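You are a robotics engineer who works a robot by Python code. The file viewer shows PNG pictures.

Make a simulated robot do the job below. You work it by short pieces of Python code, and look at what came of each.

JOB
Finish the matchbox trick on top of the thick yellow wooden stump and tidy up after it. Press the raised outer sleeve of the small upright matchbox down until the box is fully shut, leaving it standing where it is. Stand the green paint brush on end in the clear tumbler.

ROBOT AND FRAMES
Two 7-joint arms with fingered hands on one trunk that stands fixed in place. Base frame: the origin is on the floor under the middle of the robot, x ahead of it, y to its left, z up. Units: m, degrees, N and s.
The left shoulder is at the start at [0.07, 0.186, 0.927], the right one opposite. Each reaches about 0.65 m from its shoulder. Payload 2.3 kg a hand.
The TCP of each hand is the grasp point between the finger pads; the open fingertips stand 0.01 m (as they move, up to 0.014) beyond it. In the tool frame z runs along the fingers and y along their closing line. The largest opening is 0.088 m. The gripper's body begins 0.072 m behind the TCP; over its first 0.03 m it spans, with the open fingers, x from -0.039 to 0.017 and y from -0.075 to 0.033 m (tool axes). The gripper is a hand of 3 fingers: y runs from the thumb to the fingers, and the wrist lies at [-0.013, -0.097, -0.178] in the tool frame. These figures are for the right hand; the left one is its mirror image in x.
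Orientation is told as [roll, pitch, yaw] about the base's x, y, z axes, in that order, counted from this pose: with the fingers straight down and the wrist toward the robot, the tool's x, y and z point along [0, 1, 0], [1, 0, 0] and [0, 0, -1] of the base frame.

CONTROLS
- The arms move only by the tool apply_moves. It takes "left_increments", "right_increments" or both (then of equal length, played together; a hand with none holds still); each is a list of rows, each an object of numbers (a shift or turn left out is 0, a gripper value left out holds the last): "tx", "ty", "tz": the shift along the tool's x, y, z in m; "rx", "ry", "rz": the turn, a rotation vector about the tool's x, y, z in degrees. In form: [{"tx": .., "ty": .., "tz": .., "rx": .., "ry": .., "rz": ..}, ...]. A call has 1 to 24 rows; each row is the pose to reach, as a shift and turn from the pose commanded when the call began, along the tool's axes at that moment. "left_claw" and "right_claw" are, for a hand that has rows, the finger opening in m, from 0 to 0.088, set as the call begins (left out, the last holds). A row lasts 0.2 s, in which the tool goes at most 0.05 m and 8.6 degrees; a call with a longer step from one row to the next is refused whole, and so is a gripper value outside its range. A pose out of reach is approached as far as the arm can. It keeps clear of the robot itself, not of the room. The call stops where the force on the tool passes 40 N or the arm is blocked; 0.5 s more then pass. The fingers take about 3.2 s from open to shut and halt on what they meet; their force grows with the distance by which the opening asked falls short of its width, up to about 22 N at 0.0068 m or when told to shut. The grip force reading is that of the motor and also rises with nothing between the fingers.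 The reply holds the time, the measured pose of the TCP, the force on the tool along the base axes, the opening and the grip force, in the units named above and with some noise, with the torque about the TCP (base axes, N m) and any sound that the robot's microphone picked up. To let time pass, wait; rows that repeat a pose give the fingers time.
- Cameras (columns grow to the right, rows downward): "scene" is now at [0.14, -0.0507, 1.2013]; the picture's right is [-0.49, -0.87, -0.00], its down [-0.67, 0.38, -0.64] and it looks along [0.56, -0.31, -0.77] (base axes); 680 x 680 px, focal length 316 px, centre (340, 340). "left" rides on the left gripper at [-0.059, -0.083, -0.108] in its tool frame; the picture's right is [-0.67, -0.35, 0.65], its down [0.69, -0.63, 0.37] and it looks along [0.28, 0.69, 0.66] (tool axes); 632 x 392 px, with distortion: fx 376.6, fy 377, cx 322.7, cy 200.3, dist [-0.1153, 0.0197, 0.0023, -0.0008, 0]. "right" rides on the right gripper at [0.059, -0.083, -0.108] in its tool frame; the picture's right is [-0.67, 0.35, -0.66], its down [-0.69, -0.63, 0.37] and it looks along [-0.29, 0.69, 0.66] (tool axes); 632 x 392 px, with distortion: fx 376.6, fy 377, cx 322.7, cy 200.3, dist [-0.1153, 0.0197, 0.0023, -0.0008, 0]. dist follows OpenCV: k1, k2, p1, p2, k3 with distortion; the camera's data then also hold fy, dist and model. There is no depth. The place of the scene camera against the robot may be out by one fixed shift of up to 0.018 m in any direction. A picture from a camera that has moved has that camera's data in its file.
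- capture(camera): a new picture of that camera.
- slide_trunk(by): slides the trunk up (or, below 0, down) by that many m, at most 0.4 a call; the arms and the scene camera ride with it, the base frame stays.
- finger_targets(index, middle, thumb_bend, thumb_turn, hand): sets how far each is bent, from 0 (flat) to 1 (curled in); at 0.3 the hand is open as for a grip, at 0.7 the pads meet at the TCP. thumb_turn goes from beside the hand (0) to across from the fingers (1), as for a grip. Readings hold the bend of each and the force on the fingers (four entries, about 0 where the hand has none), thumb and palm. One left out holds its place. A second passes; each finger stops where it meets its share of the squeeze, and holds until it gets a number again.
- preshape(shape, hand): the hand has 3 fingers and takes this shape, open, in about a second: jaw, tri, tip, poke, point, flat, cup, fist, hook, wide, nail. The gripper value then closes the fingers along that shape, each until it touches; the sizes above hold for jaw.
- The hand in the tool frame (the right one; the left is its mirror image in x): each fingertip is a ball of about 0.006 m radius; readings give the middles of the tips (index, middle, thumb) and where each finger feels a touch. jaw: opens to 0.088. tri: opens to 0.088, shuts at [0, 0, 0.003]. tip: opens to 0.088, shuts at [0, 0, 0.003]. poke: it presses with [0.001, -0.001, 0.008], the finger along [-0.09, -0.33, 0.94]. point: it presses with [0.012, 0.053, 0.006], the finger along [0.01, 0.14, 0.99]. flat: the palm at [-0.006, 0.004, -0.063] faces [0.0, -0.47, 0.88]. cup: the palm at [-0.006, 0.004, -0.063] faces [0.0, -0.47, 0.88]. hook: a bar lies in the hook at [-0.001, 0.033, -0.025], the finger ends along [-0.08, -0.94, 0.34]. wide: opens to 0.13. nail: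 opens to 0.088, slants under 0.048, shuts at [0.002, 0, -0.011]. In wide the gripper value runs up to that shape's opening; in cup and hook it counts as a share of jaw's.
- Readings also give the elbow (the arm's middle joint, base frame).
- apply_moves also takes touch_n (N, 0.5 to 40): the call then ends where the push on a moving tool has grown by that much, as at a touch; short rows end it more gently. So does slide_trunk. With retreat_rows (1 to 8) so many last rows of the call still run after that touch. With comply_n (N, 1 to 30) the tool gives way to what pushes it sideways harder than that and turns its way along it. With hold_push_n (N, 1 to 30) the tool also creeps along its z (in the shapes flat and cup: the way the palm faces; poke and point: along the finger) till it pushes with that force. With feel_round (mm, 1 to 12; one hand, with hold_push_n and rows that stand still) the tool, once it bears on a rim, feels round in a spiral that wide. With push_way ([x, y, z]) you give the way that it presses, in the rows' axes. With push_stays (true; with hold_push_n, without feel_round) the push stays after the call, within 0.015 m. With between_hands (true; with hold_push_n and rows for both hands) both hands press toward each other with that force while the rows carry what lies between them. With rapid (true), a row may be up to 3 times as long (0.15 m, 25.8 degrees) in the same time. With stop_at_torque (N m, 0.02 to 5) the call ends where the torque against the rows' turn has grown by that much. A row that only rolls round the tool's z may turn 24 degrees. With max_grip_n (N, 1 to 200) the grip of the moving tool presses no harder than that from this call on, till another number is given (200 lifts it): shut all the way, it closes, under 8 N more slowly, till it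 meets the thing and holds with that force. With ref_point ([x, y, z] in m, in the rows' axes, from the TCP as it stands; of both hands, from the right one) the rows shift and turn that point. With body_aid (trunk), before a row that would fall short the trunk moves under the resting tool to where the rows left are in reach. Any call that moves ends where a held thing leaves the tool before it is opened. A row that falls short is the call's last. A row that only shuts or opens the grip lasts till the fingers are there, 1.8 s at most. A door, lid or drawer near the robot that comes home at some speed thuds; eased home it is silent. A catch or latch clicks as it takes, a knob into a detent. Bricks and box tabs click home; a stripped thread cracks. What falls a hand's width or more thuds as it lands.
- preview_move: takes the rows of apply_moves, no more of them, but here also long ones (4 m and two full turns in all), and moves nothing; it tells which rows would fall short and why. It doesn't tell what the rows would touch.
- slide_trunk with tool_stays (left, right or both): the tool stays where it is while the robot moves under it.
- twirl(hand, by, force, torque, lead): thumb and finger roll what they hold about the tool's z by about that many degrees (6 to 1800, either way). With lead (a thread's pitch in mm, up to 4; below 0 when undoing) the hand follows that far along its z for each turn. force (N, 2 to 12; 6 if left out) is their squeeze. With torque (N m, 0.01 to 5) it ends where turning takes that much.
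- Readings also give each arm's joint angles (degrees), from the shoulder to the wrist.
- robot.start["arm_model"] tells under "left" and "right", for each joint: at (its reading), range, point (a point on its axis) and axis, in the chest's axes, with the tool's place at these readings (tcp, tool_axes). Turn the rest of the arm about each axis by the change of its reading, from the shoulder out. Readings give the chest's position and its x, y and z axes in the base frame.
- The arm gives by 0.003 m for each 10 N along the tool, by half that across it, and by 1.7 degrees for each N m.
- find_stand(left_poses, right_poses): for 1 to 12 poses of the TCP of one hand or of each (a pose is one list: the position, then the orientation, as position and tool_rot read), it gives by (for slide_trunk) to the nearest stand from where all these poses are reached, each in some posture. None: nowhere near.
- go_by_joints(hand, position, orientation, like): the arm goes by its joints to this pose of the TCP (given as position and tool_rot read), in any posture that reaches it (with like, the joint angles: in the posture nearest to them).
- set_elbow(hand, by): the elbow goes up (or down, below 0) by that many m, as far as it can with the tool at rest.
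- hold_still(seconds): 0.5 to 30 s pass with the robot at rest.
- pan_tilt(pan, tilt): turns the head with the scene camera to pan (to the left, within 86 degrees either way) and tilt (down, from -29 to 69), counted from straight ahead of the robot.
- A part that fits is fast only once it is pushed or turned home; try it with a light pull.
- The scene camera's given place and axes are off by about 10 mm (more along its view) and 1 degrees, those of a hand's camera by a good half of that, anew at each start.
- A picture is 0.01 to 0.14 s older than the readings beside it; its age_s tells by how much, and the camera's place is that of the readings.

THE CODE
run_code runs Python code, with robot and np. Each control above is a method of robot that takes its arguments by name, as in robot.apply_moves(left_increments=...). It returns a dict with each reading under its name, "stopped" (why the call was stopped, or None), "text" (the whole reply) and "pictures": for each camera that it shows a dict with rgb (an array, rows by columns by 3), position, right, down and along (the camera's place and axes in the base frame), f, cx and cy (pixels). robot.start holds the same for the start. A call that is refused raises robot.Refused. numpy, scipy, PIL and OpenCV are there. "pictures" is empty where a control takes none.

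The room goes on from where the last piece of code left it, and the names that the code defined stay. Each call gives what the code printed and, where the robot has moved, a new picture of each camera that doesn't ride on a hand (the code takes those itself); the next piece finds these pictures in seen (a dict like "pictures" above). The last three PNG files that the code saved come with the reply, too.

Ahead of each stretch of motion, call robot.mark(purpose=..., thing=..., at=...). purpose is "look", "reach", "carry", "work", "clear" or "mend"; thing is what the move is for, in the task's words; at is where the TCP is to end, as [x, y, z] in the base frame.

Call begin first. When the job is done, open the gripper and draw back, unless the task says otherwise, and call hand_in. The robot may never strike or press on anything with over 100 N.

Request:
begin()

```text
The code runs in /workdir/runs/start0.
t: 0.0
left_position: [0.3231, -0.0583, 0.8937]
left_tool_rot: [0.1, 0.0, -0.1]
left_contact_force: [-0.2, -0.4, -0.1]
left_ft_torque: [0.02, -0.04, 0.01]
left_finger_gap: 0.0876
left_finger_force: 0.0
left_shape: jaw
left_bend: [0.3, 0.3, 0.3, 0.97]
left_finger forces: [0.0, 0.0, 0.1, 0.0, 0.1, 0.1]
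left_fingertips: [[-0.0053, 0.0492, 0.0026], [0.0099, 0.0499, 0.0026], [0.0001, -0.0492, 0.001]]
left_joint angles: [133.7, 1.1, 89.8, 102.3, 96.4, 88.5, -78.9]
left_elbow: [0.2349, 0.1647, 1.085]
right_position: [0.249, -0.3729, 0.8495]
right_tool_rot: [0.0, -0.1, 0.0]
right_contact_force: [0.3, -1.0, 0.4]
right_ft_torque: [0.0, 0.01, -0.03]
right_finger_gap: 0.0875
right_finger_force: 0.0
right_shape: jaw
right_bend: [0.3, 0.3, 0.3, 0.97]
right_finger forces: [0.0, 0.1, 0.1, 0.0, 0.0, 0.0]
right_fingertips: [[0.0048, 0.0487, 0.0015], [-0.0087, 0.0506, 0.0034], [0.0001, -0.05, 0.0006]]
right_joint angles: [150.3, -2.5, -84.9, 127.6, -106.4, 73.0, 58.3]
right_elbow: [0.1853, -0.1995, 1.1253]
trunk travel left (down, up): [-0.485, 0.355]
chest position: [0.003, -0.0017, 0.9276]
chest axes: [[1.0, 0.0, -0.0034], [0.0, 1.0, 0.0022], [0.0034, -0.0022, 1.0]]
head pan, tilt: [-29.2, 49.9]
at 0 s; pictures: scene
```

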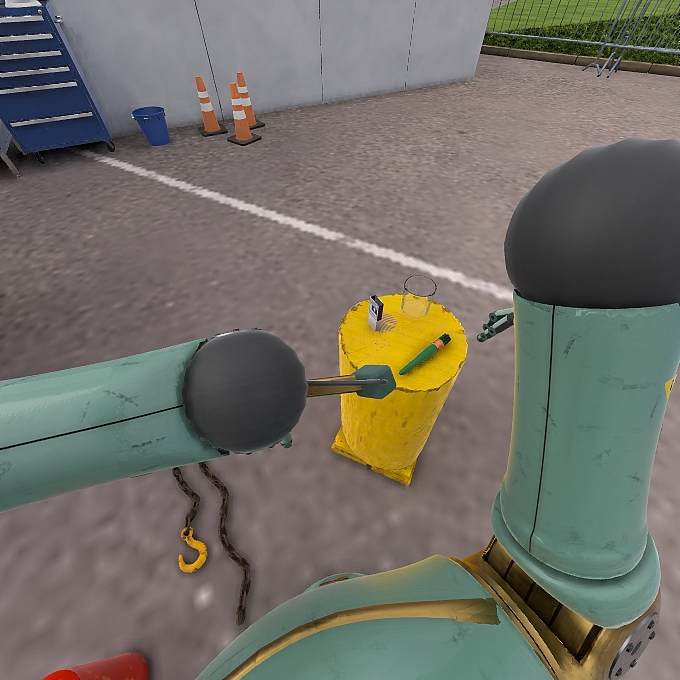

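```python
from PIL import Image
import cv2, json
print({k:v for k,v in robot.start.items() if k not in ('pictures','text')})
P={}
for c in ['scene','left','right']:
    r=robot.capture(camera=c)
    p=r['pictures'][c]; P[c]=p
    print(c,{k:v for k,v in p.items() if k!='rgb'})
im=Image.fromarray(P['scene']['rgb']).crop((320,255,490,425)).resize((1020,1020),Image.LANCZOS); im.save('s.png')
Image.fromarray(P['left']['rgb']).resize((1264,784),Image.LANCZOS).save('l.png')
Image.fromarray(P['right']['rgb']).resize((1264,784),Image.LANCZOS).save('r.png')
```

```text
{'stopped': None, 't': 0.0, 'left_position': [0.3231, -0.0583, 0.8937], 'left_tool_rot': [0.1, 0.0, -0.1], 'left_contact_force': [-0.2, -0.4, -0.1], 'left_ft_torque': [0.02, -0.04, 0.01], 'left_finger_gap': 0.0876, 'left_finger_force': 0.0, 'left_shape': 'jaw', 'left_bend': [0.3, 0.3, 0.3, 0.97], 'left_finger forces': [0.0, 0.0, 0.1, 0.0, 0.1, 0.1], 'left_fingertips': [[-0.0053, 0.0492, 0.0026], [0.0099, 0.0499, 0.0026], [0.0001, -0.0492, 0.001]], 'left_joint angles': [133.7, 1.1, 89.8, 102.3, 96.4, 88.5, -78.9], 'left_elbow': [0.2349, 0.1647, 1.085], 'right_position': [0.249, -0.3729, 0.8495], 'right_tool_rot': [0.0, -0.1, 0.0], 'right_contact_force': [0.3, -1.0, 0.4], 'right_ft_torque': [0.0, 0.01, -0.03], 'right_finger_gap': 0.0875, 'right_finger_force': 0.0, 'right_shape': 'jaw', 'right_bend': [0.3, 0.3, 0.3, 0.97], 'right_finger forces': [0.0, 0.1, 0.1, 0.0, 0.0, 0.0], 'right_fingertips': [[0.0048, 0.0487, 0.0015], [-0.0087, 0.0506, 0.0034], [0.0001, -0.05, 0.0006]], 'right_joint angles': [150.3, -2.5, -84.9, 127.6, -106.4, 73.0, 58.3], 'right_elbow': [0.1853, -0.1995, 1.1253], 'trunk travel left (down, up)': [-0.485, 0.355], 'chest position': [0.003, -0.0017, 0.9276], 'chest axes': [[1.0, 0.0, -0.0034], [0.0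, 1.0, 0.0022], [0.0034, -0.0022, 1.0]], 'head pan, tilt': [-29.2, 49.9], 'arm_model': {'left': {'at': [133.72, 1.11, 89.77, 102.25, 96.39, 88.46, -78.92], 'range': [[-66.0, 170.0], [-23.0, 147.0], [-147.0, 147.0], [2.0, 144.0], [-164.0, 164.0], [-115.0, 115.0], [-172.0, 172.0]], 'point': [[0.0669, 0.1343, -0.0004], [0.0669, 0.188, -0.0005], [0.1163, 0.1894, 0.0471], [0.2321, 0.1698, 0.1585], [0.2391, 0.099, 0.165], [0.2195, -0.0419, 0.1457], [0.2529, -0.0421, 0.102]], 'axis': [[0.0, -1.0, 0.0022], [-0.6935, 0.0016, 0.7204], [-0.7203, -0.021, -0.6934], [0.6935, 0.0024, -0.7205], [0.1365, 0.9814, 0.1346], [0.7802, -0.1903, 0.5959], [-0.6065, 0.0027, 0.7951]], 'slides': [False, False, False, False, False, False, False], 'tcp': [0.3174, -0.0552, -0.0315], 'tool_axes': [[0.0001, 1.0, -0.0033], [1.0, -0.0001, 0.0059], [0.0059, -0.0033, -1.0]]}, 'right': {'at': [150.29, -2.47, -84.86, 127.62, -106.43, 73.0, 58.35], 'range': [[-66.0, 170.0], [-23.0, 147.0], [-147.0, 147.0], [2.0, 144.0], [-164.0, 164.0], [-115.0, 115.0], [-172.0, 172.0]], 'point': [[0.0669, -0.1302, 0.0002], [0.0669, -0.1839, 0.0003], [0.1007, -0.1808, 0.06], [0.1818, -0.1965, 0.1991], [0.1771, -0.2648, 0.1788], [0.1453, -0.3819, 0.1021], [0.1786, -0.3821, 0.0584]], 'axis': [[0.0, -1.0, 0.0022], [0.8702, -0.0011, -0.4926], [0.4922, 0.0451, 0.8693], [0.8648, 0.0885, -0.4942], [-0.2219, -0.8156, -0.5343], [0.6765, -0.5234, 0.518], [0.6066, -0.0027, -0.795]], 'slides': [False, False, False, False, False, False, False], 'tcp': [0.2432, -0.3698, -0.0752], 'tool_axes': [[0.0004, 1.0, -0.0031], [1.0, -0.0004, 0.006], [0.006, -0.0031, -1.0]]}}}
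scene {'position': array([ 0.14  , -0.0507,  1.2013]), 'right': array([-4.885e-01, -8.726e-01, -3.000e-04]), 'down': array([-0.6695,  0.3751, -0.6411]), 'along': array([ 0.5595, -0.313 , -0.7674]), 'f': 315.6, 'cx': 340.0, 'cy': 340.0, 'age_s': 0.034}
left {'position': array([ 0.2397, -0.1193,  1.0016]), 'right': array([-0.3501, -0.6688, -0.6558]), 'down': array([-0.6292,  0.6866, -0.3643]), 'along': array([ 0.6939,  0.2851, -0.6612]), 'f': 376.6, 'cx': 322.7, 'cy': 200.3, 'fy': 377.0, 'dist': array([-0.1153,  0.0197,  0.0023, -0.0008,  0.    ]), 'model': 'radial', 'age_s': 0.046}
right {'position': array([ 0.1655, -0.3143,  0.957 ]), 'right': array([ 0.3487, -0.6716,  0.6536]), 'down': array([-0.6293, -0.6846, -0.3678]), 'along': array([ 0.6945, -0.2832, -0.6614]), 'f': 376.6, 'cx': 322.7, 'cy': 200.3, 'fy': 377.0, 'dist': array([-0.1153,  0.0197,  0.0023, -0.0008,  0.    ]), 'model': 'radial', 'age_s': 0.037}
at 0 s; pictures: s.png, l.png, r.png
```

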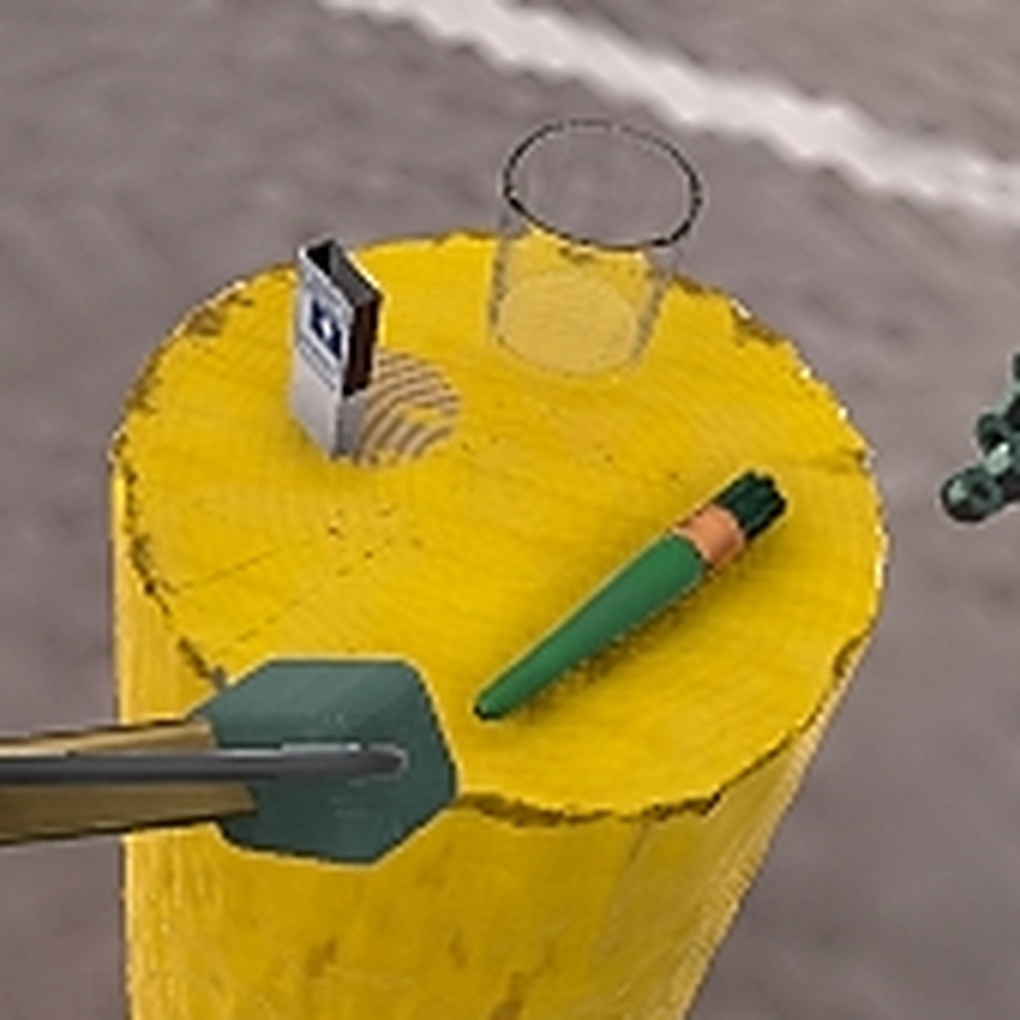

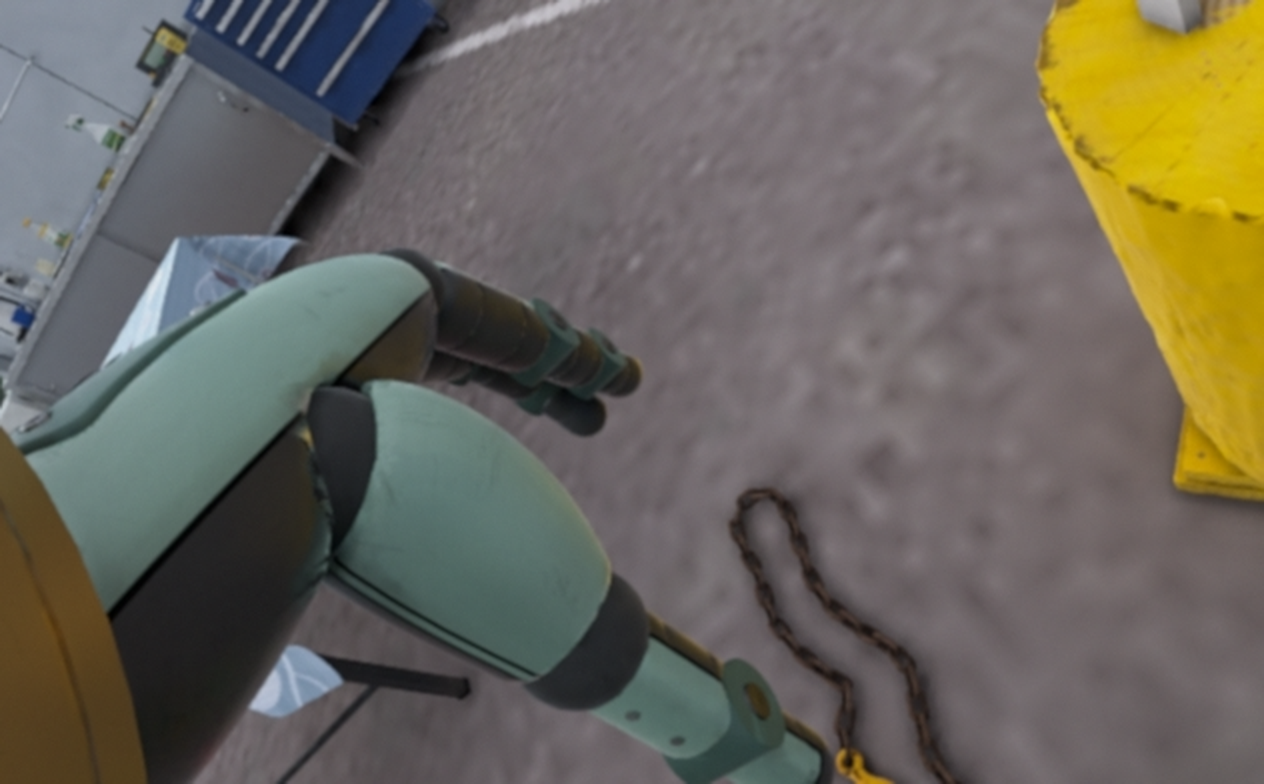

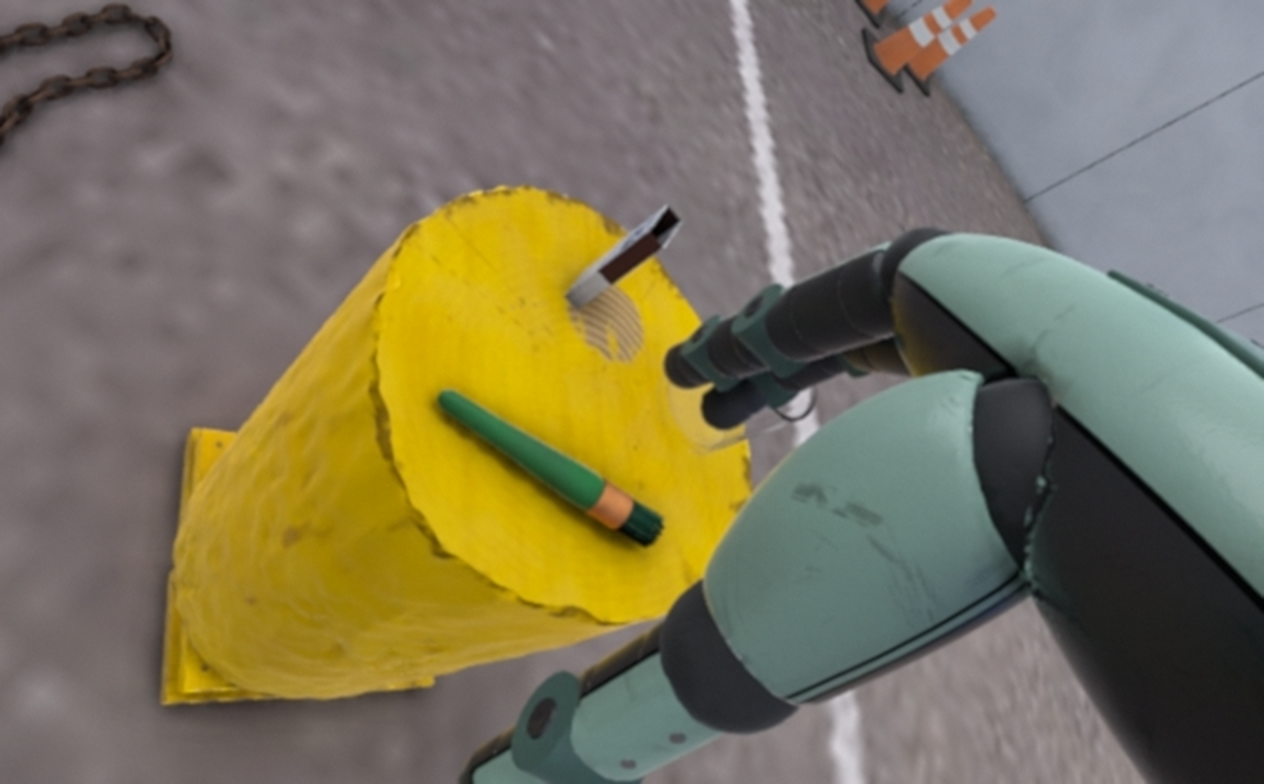

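```python
from scipy.spatial.transform import Rotation as Rot
from PIL import ImageDraw
def cap(c,n=4):
    ps=[robot.capture(camera=c)['pictures'][c] for _ in range(n)]
    p=dict(ps[-1]); p['rgb']=np.mean([q['rgb'].astype(float) for q in ps],0).round().astype(np.uint8)
    for k in ['position','right','down','along']: p[k]=np.mean([q[k] for q in ps],0)
    return p
def Kd(p):
    K=np.array([[p['f'],0,p['cx']],[0,p.get('fy',p['f']),p['cy']],[0,0,1.]])
    return K,np.array(p.get('dist',np.zeros(5)),float)
def Rc(p):
    M=np.stack([p['right'],p['down'],p['along']],1); U,_,V=np.linalg.svd(M); return U@V
def ray(p,uv):
    K,d=Kd(p)
    x=cv2.undistortPointsIter(np.array([[uv]],float),K,d,None,None,(3,50,1e-9))[0,0]
    v=Rc(p)@np.array([x[0],x[1],1]); return np.array(p['position']),v/np.linalg.norm(v)
def proj(p,X):
    K,d=Kd(p); X=np.atleast_2d(X).astype(float)
    Xc=(X-p['position'])@Rc(p)
    return cv2.projectPoints(Xc,np.zeros(3),np.zeros(3),K,d)[0][:,0]
def tri(obs):
    A=np.zeros((3,3));b=np.zeros(3);rs=[]
    for p,uv in obs:
        o,v=ray(p,uv);M=np.eye(3)-np.outer(v,v);A+=M;b+=M@o;rs.append((o,M))
    X=np.linalg.solve(A,b);return X,[np.linalg.norm(M@(X-o)) for o,M in rs]
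def onz(p,uv,z):
    o,v=ray(p,uv);return o+v*(z-o[2])/v[2]
def zoom(p,box,s,name,pts=None,grid=10,lines=None):
    im=Image.fromarray(p['rgb']).crop(box).resize(((box[2]-box[0])*s,(box[3]-box[1])*s),Image.BICUBIC)
    d=ImageDraw.Draw(im)
    T=lambda u,v:((u-box[0]+.5)*s,(v-box[1]+.5)*s)
    if grid:
        for u in range((box[0]//grid+1)*grid,box[2],grid):
            x,_=T(u,0); d.line([(x,0),(x,8)],fill='cyan'); d.text((x+2,8),str(u),fill='cyan')
            for v in range((box[1]//grid+1)*grid,box[3],grid):
                _,y=T(0,v); d.ellipse([x-1,y-1,x+1,y+1],fill='cyan')
        for v in range((box[1]//grid+1)*grid,box[3],grid):
            _,y=T(0,v); d.line([(0,y),(8,y)],fill='cyan'); d.text((10,y-5),str(v),fill='cyan')
    if pts is not None:
        for u,v in proj(p,np.array(pts)):
            x,y=T(u,v); d.ellipse([x-2,y-2,x+2,y+2],fill='red')
    if lines is not None:
        for L in lines:
            d.line([T(*q) for q in proj(p,np.array(L))],fill='red')
    im.save(name)
S0=cap('scene');R0=cap('right');L0=cap('left')
zoom(S0,(360,265,450,345),12,'s.png')
zoom(R0,(270,90,360,170),12,'r.png')
zoom(R0,(205,175,425,295),6,'r2.png')
```

```text
at 0 s; pictures: s.png, r.png, r2.png
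```

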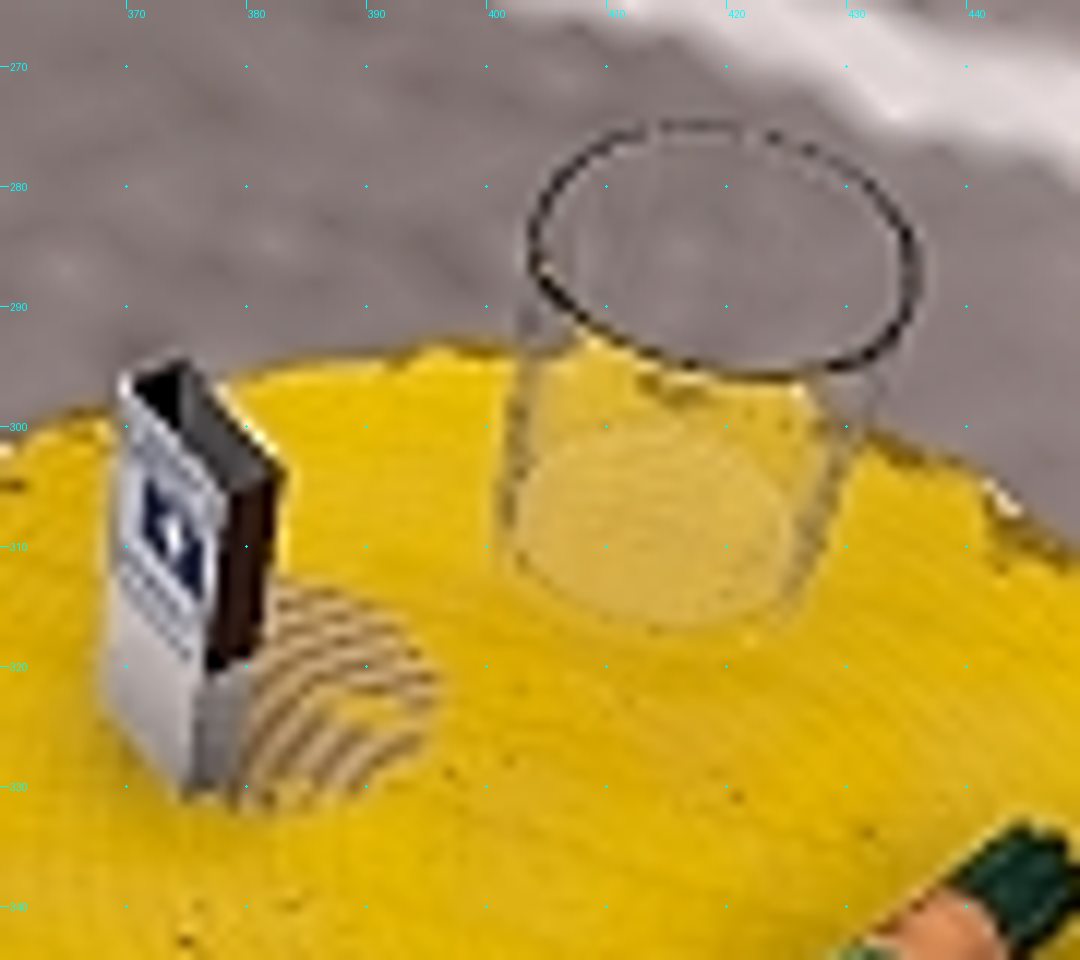

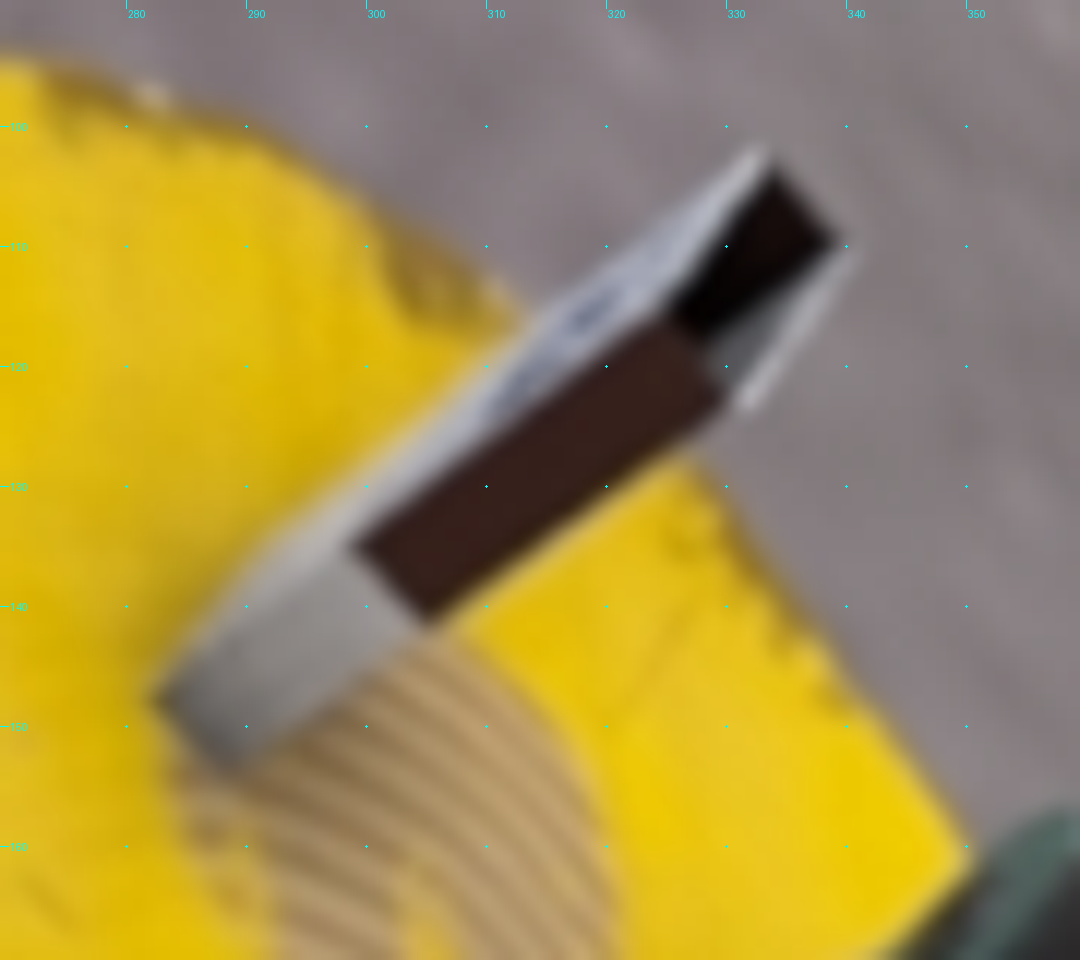

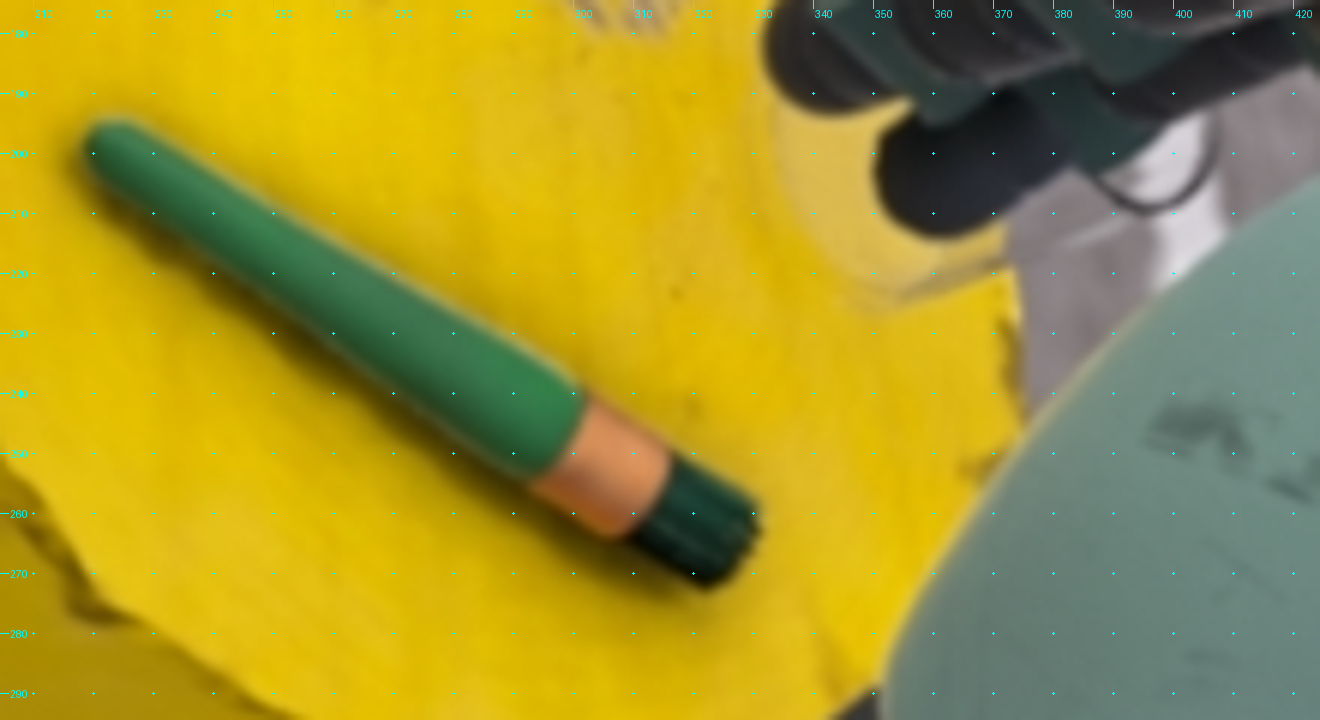

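```python
pairs={'top near L':((378.4,305.4),(324.2,116.0)),'top near R':((383.4,303.6),(331.3,123.4)),'top far L':((369.6,295.8),(333.2,102.0)),'top far R':((374.8,294.2),(340.3,109.5)),
'sl bot L':((376.3,320.6),(298.3,135.0)),'sl bot R':((381.2,319.0),(305.2,142.2)),'bot L':((375.2,330.6),(281.8,148)),'bot R':((379.4,329.2),(288.5,154.5)),
'spot':((421,330.8),(317.3,223.2)),'spot2':((431.8,333.8),(320,242.5)),'handle':((400.5,372.5),(222,199)),'bristle':((447.3,335.8),(327,266))}
for k,(a,b) in pairs.items():
    X,e=tri([(S0,a),(R0,b)]);print(k,X.round(4),np.round(e,4))
zoom(S0,(385,320,475,400),12,'s.png')
zoom(L0,(510,0,632,120),8,'l.png')
zoom(R0,(180,85,420,325),5,'r.png',grid=20)
```

```text
top near L [ 0.5484 -0.3771  0.6988] [0.0051 0.0051]
top near R [ 0.5466 -0.3893  0.7003] [0.005 0.005]
top far L [ 0.584  -0.3759  0.6996] [0.0056 0.0056]
top far R [ 0.5817 -0.3887  0.7013] [0.0053 0.0053]
sl bot L [ 0.5463 -0.3755  0.6509] [0.0054 0.0054]
sl bot R [ 0.5443 -0.3879  0.6523] [0.0051 0.0051]
bot L [ 0.5448 -0.3752  0.6162] [0.0056 0.0056]
bot R [ 0.5445 -0.3874  0.6161] [0.0049 0.0049]
spot [ 0.4893 -0.4725  0.618 ] [0.0047 0.0047]
spot2 [ 0.4681 -0.4886  0.6186] [0.0049 0.0049]
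handle [ 0.4136 -0.3565  0.6189] [0.0039 0.0039]
bristle [ 0.4367 -0.5047  0.633 ] [0.0055 0.0055]
at 0 s; pictures: s.png, l.png, r.png
```

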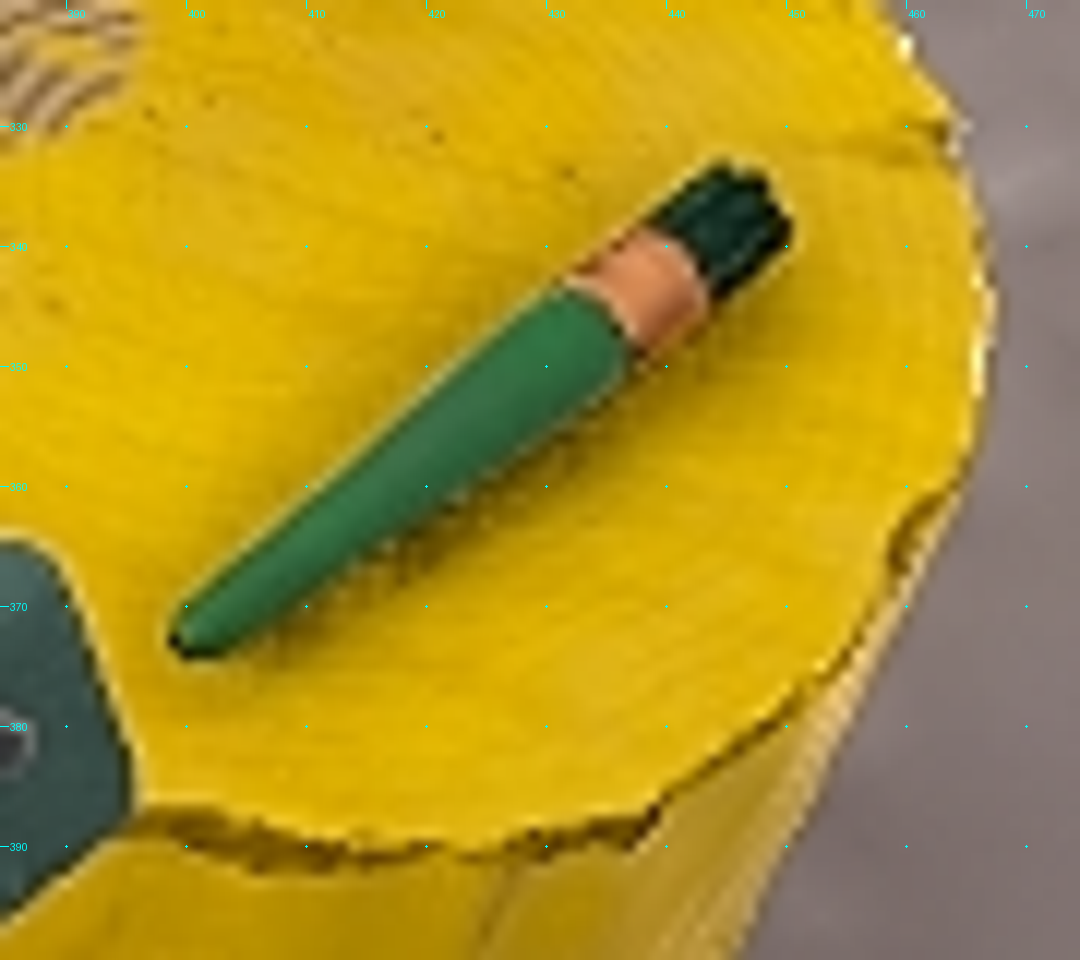

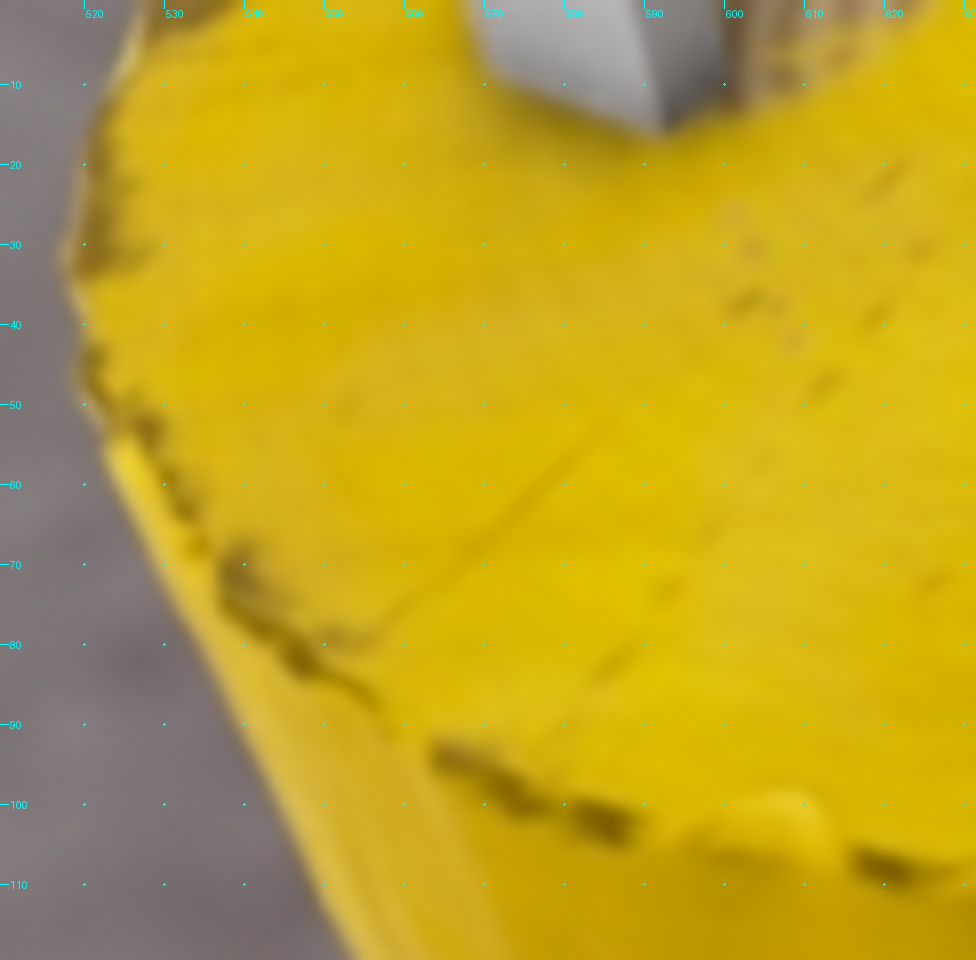

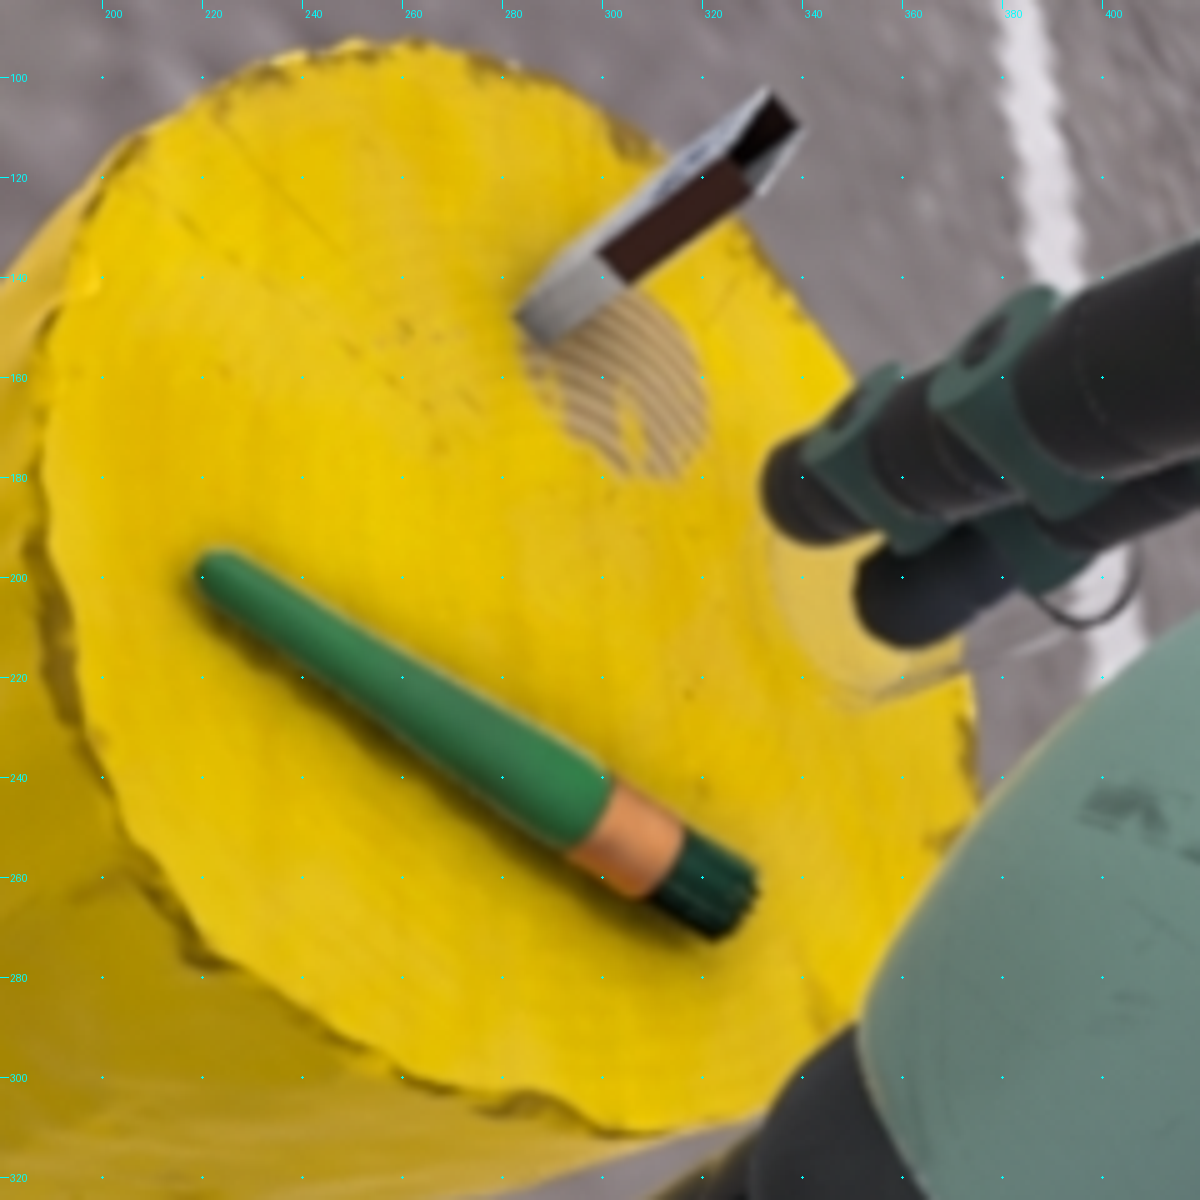

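```python
R0T=np.array([[0,1,0],[1,0,0],[0,0,-1.]]).T
def Rtool(rpy): return Rot.from_euler('xyz',rpy,degrees=True).as_matrix()@R0T
def rpy_of(R): return Rot.from_matrix(R@R0T.T).as_euler('xyz',degrees=True)
st=robot.capture(camera='right')
print(st['text'])
def tipsW(s,h): return np.array(s[h+'_position'])+np.array(s[h+'_fingertips'])@Rtool(s[h+'_tool_rot']).T
tr=tipsW(robot.start,'right');tl=tipsW(robot.start,'left')
print(proj(R0,tr),proj(S0,tr),proj(L0,tl),proj(S0,tl))
zoom(R0,(320,140,420,230),10,'r.png',pts=tr)
zoom(S0,(460,295,530,355),14,'s.png',pts=tr)
zoom(L0,(240,140,340,230),10,'l.png',pts=tl)
for k,(a,b,c) in {'botL':((375.2,330.6),(281.8,148),(592.5,16.5)),'spot':((374.8,342.8),(260.5,150),(602.7,37.3))}.items():
    print(k,tri([(S0,a),(R0,b)]),tri([(L0,c),(R0,b)]),tri([(S0,a),(L0,c)]))
```

```text
taken
[[345.8904606  187.02658009]
 [362.29186591 205.24024156]
 [257.92494926 393.23801149]] [[477.6313271  341.25036952]
 [482.99419808 337.75895422]
 [536.95490006 391.25870901]] [[299.51042243 189.929419  ]
 [278.99459952 210.41963463]
 [382.28668791 394.63353499]] [[253.4409445  372.64284536]
 [240.72581857 377.49133611]
 [280.86359338 445.93246211]]
botL (array([ 0.54483058, -0.37516314,  0.61617724]), [np.float64(0.005645640886505417), np.float64(0.005645640886505265)]) (array([ 0.55242456, -0.37295895,  0.59934696]), [np.float64(0.0027307002456306395), np.float64(0.00273070024563045)]) (array([ 0.73679636, -0.52631502,  0.35332704]), [np.float64(0.0027560310969472522), np.float64(0.0027560310969472275)])
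spot (array([ 0.51482592, -0.35501532,  0.61388207]), [np.float64(0.004856944435331164), np.float64(0.004856944435331248)]) (array([ 0.51959886, -0.35265225,  0.60025579]), [np.float64(0.002264465094102313), np.float64(0.002264465094102525)]) (array([ 0.70991628, -0.51266427,  0.32050138]), [np.float64(0.0007391129576575399), np.float64(0.0007391129576573429)])
at 0 s; pictures: r.png, s.png, l.png
```

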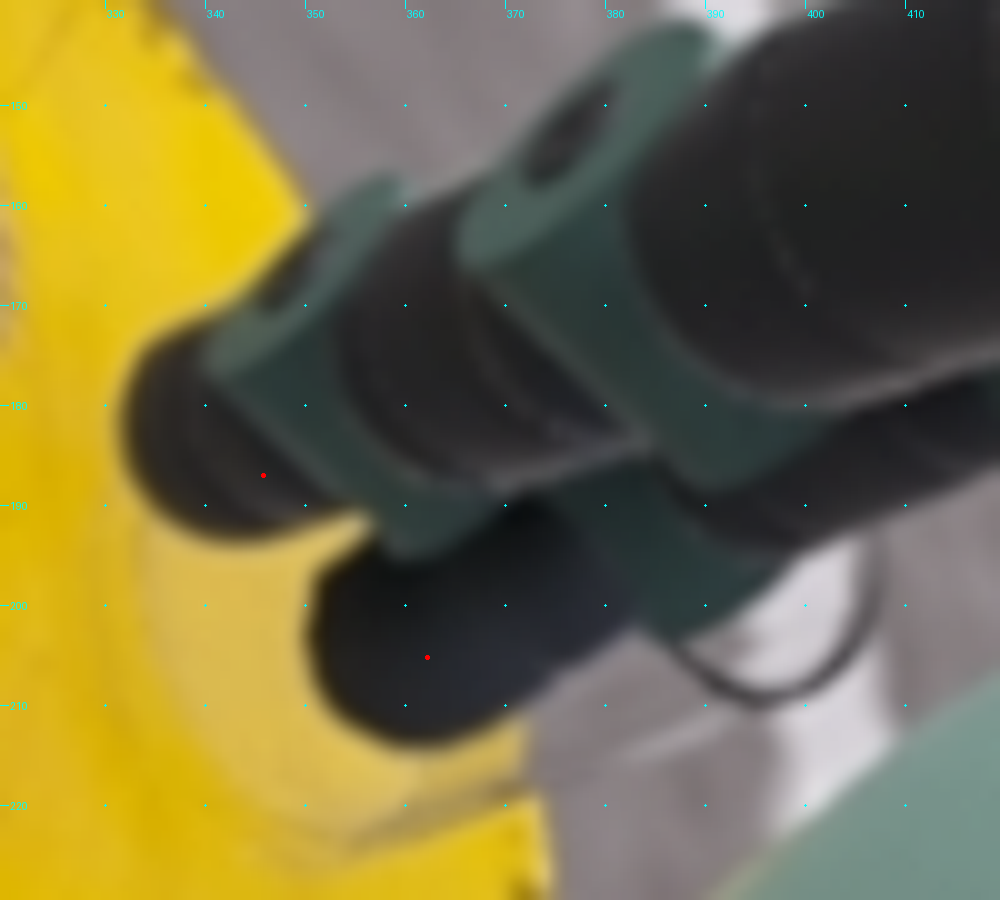

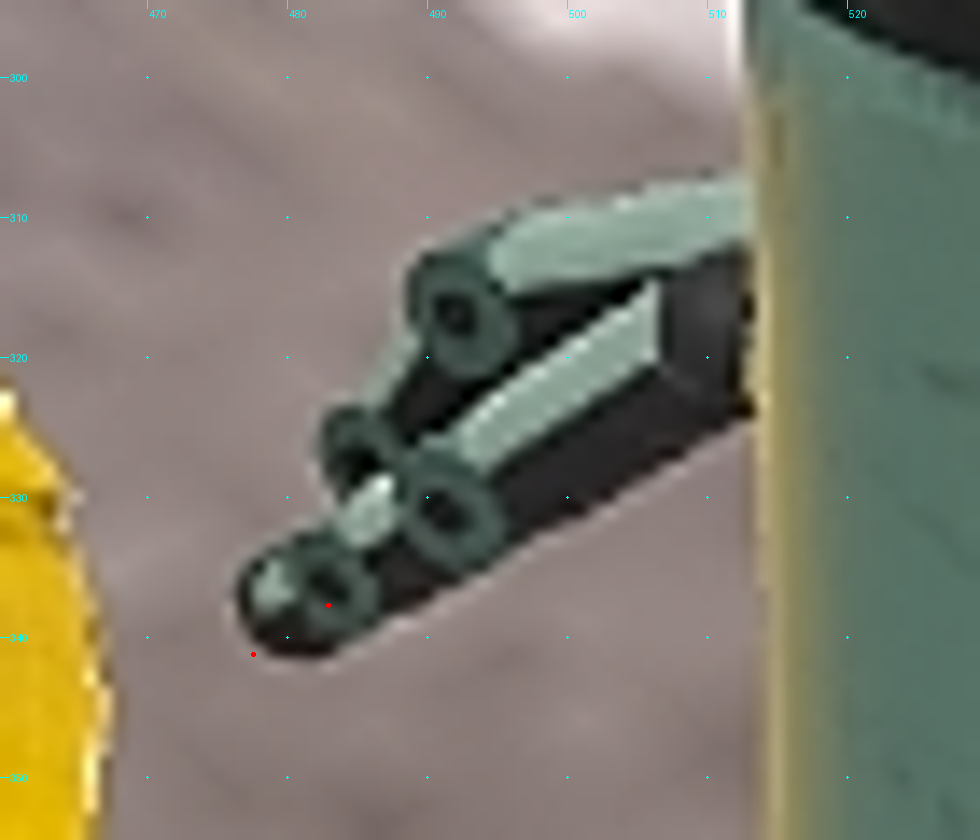

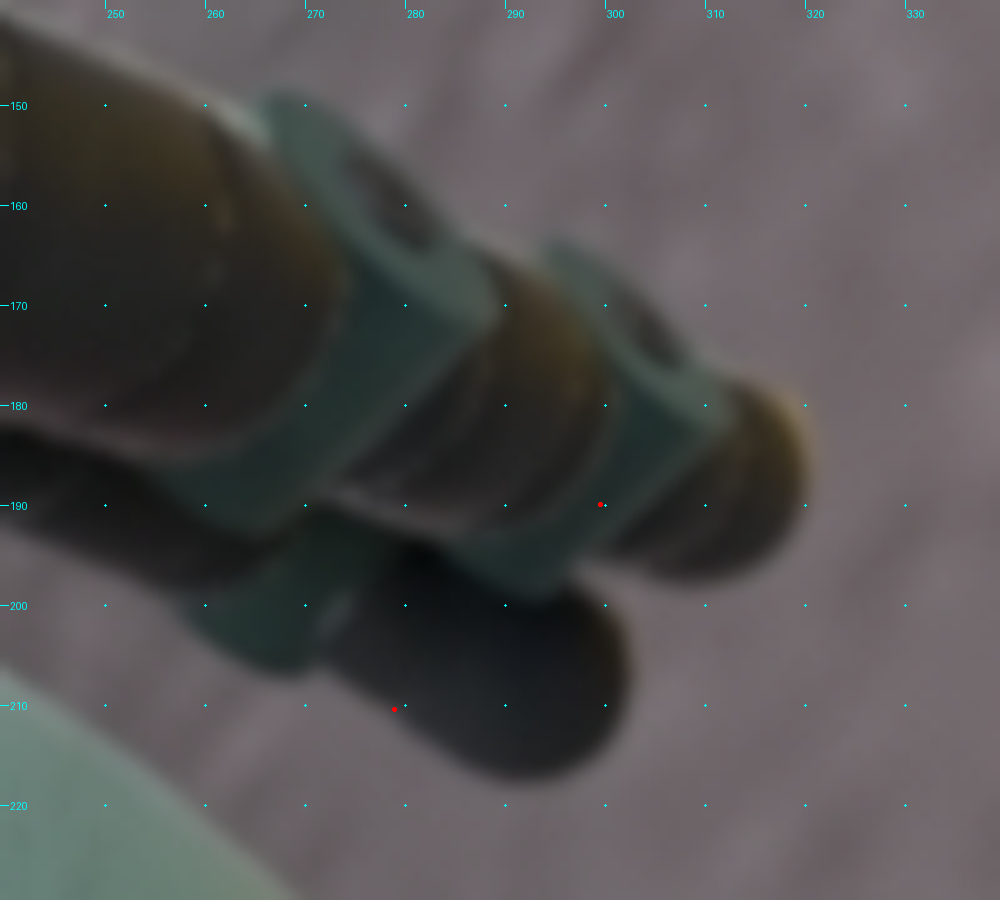

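```python
def multi(items,name):
    ims=[]
    for it in items:
        zoom(it[0],it[1],it[2],'/tmp/_z.jpg',grid=it[3] if len(it)>3 else 10); ims.append(Image.open('/tmp/_z.jpg').copy())
    W=sum(i.width for i in ims);H=max(i.height for i in ims);o=Image.new('RGB',(W,H));x=0
    for i in ims:o.paste(i,(x,0));x+=i.width
    o.save(name)
multi([(S0,(185,62,275,152),9),(R0,(420,0,510,70),9)],'a.png')
multi([(S0,(325,420,425,495),8),(R0,(70,200,140,365),6),(L0,(575,190,632,260),8)],'b.png')
multi([(S0,(0,60,130,185),7),(L0,(80,0,240,100),6)],'c.png')
```

```text
at 0 s; pictures: a.png, b.png, c.png
```

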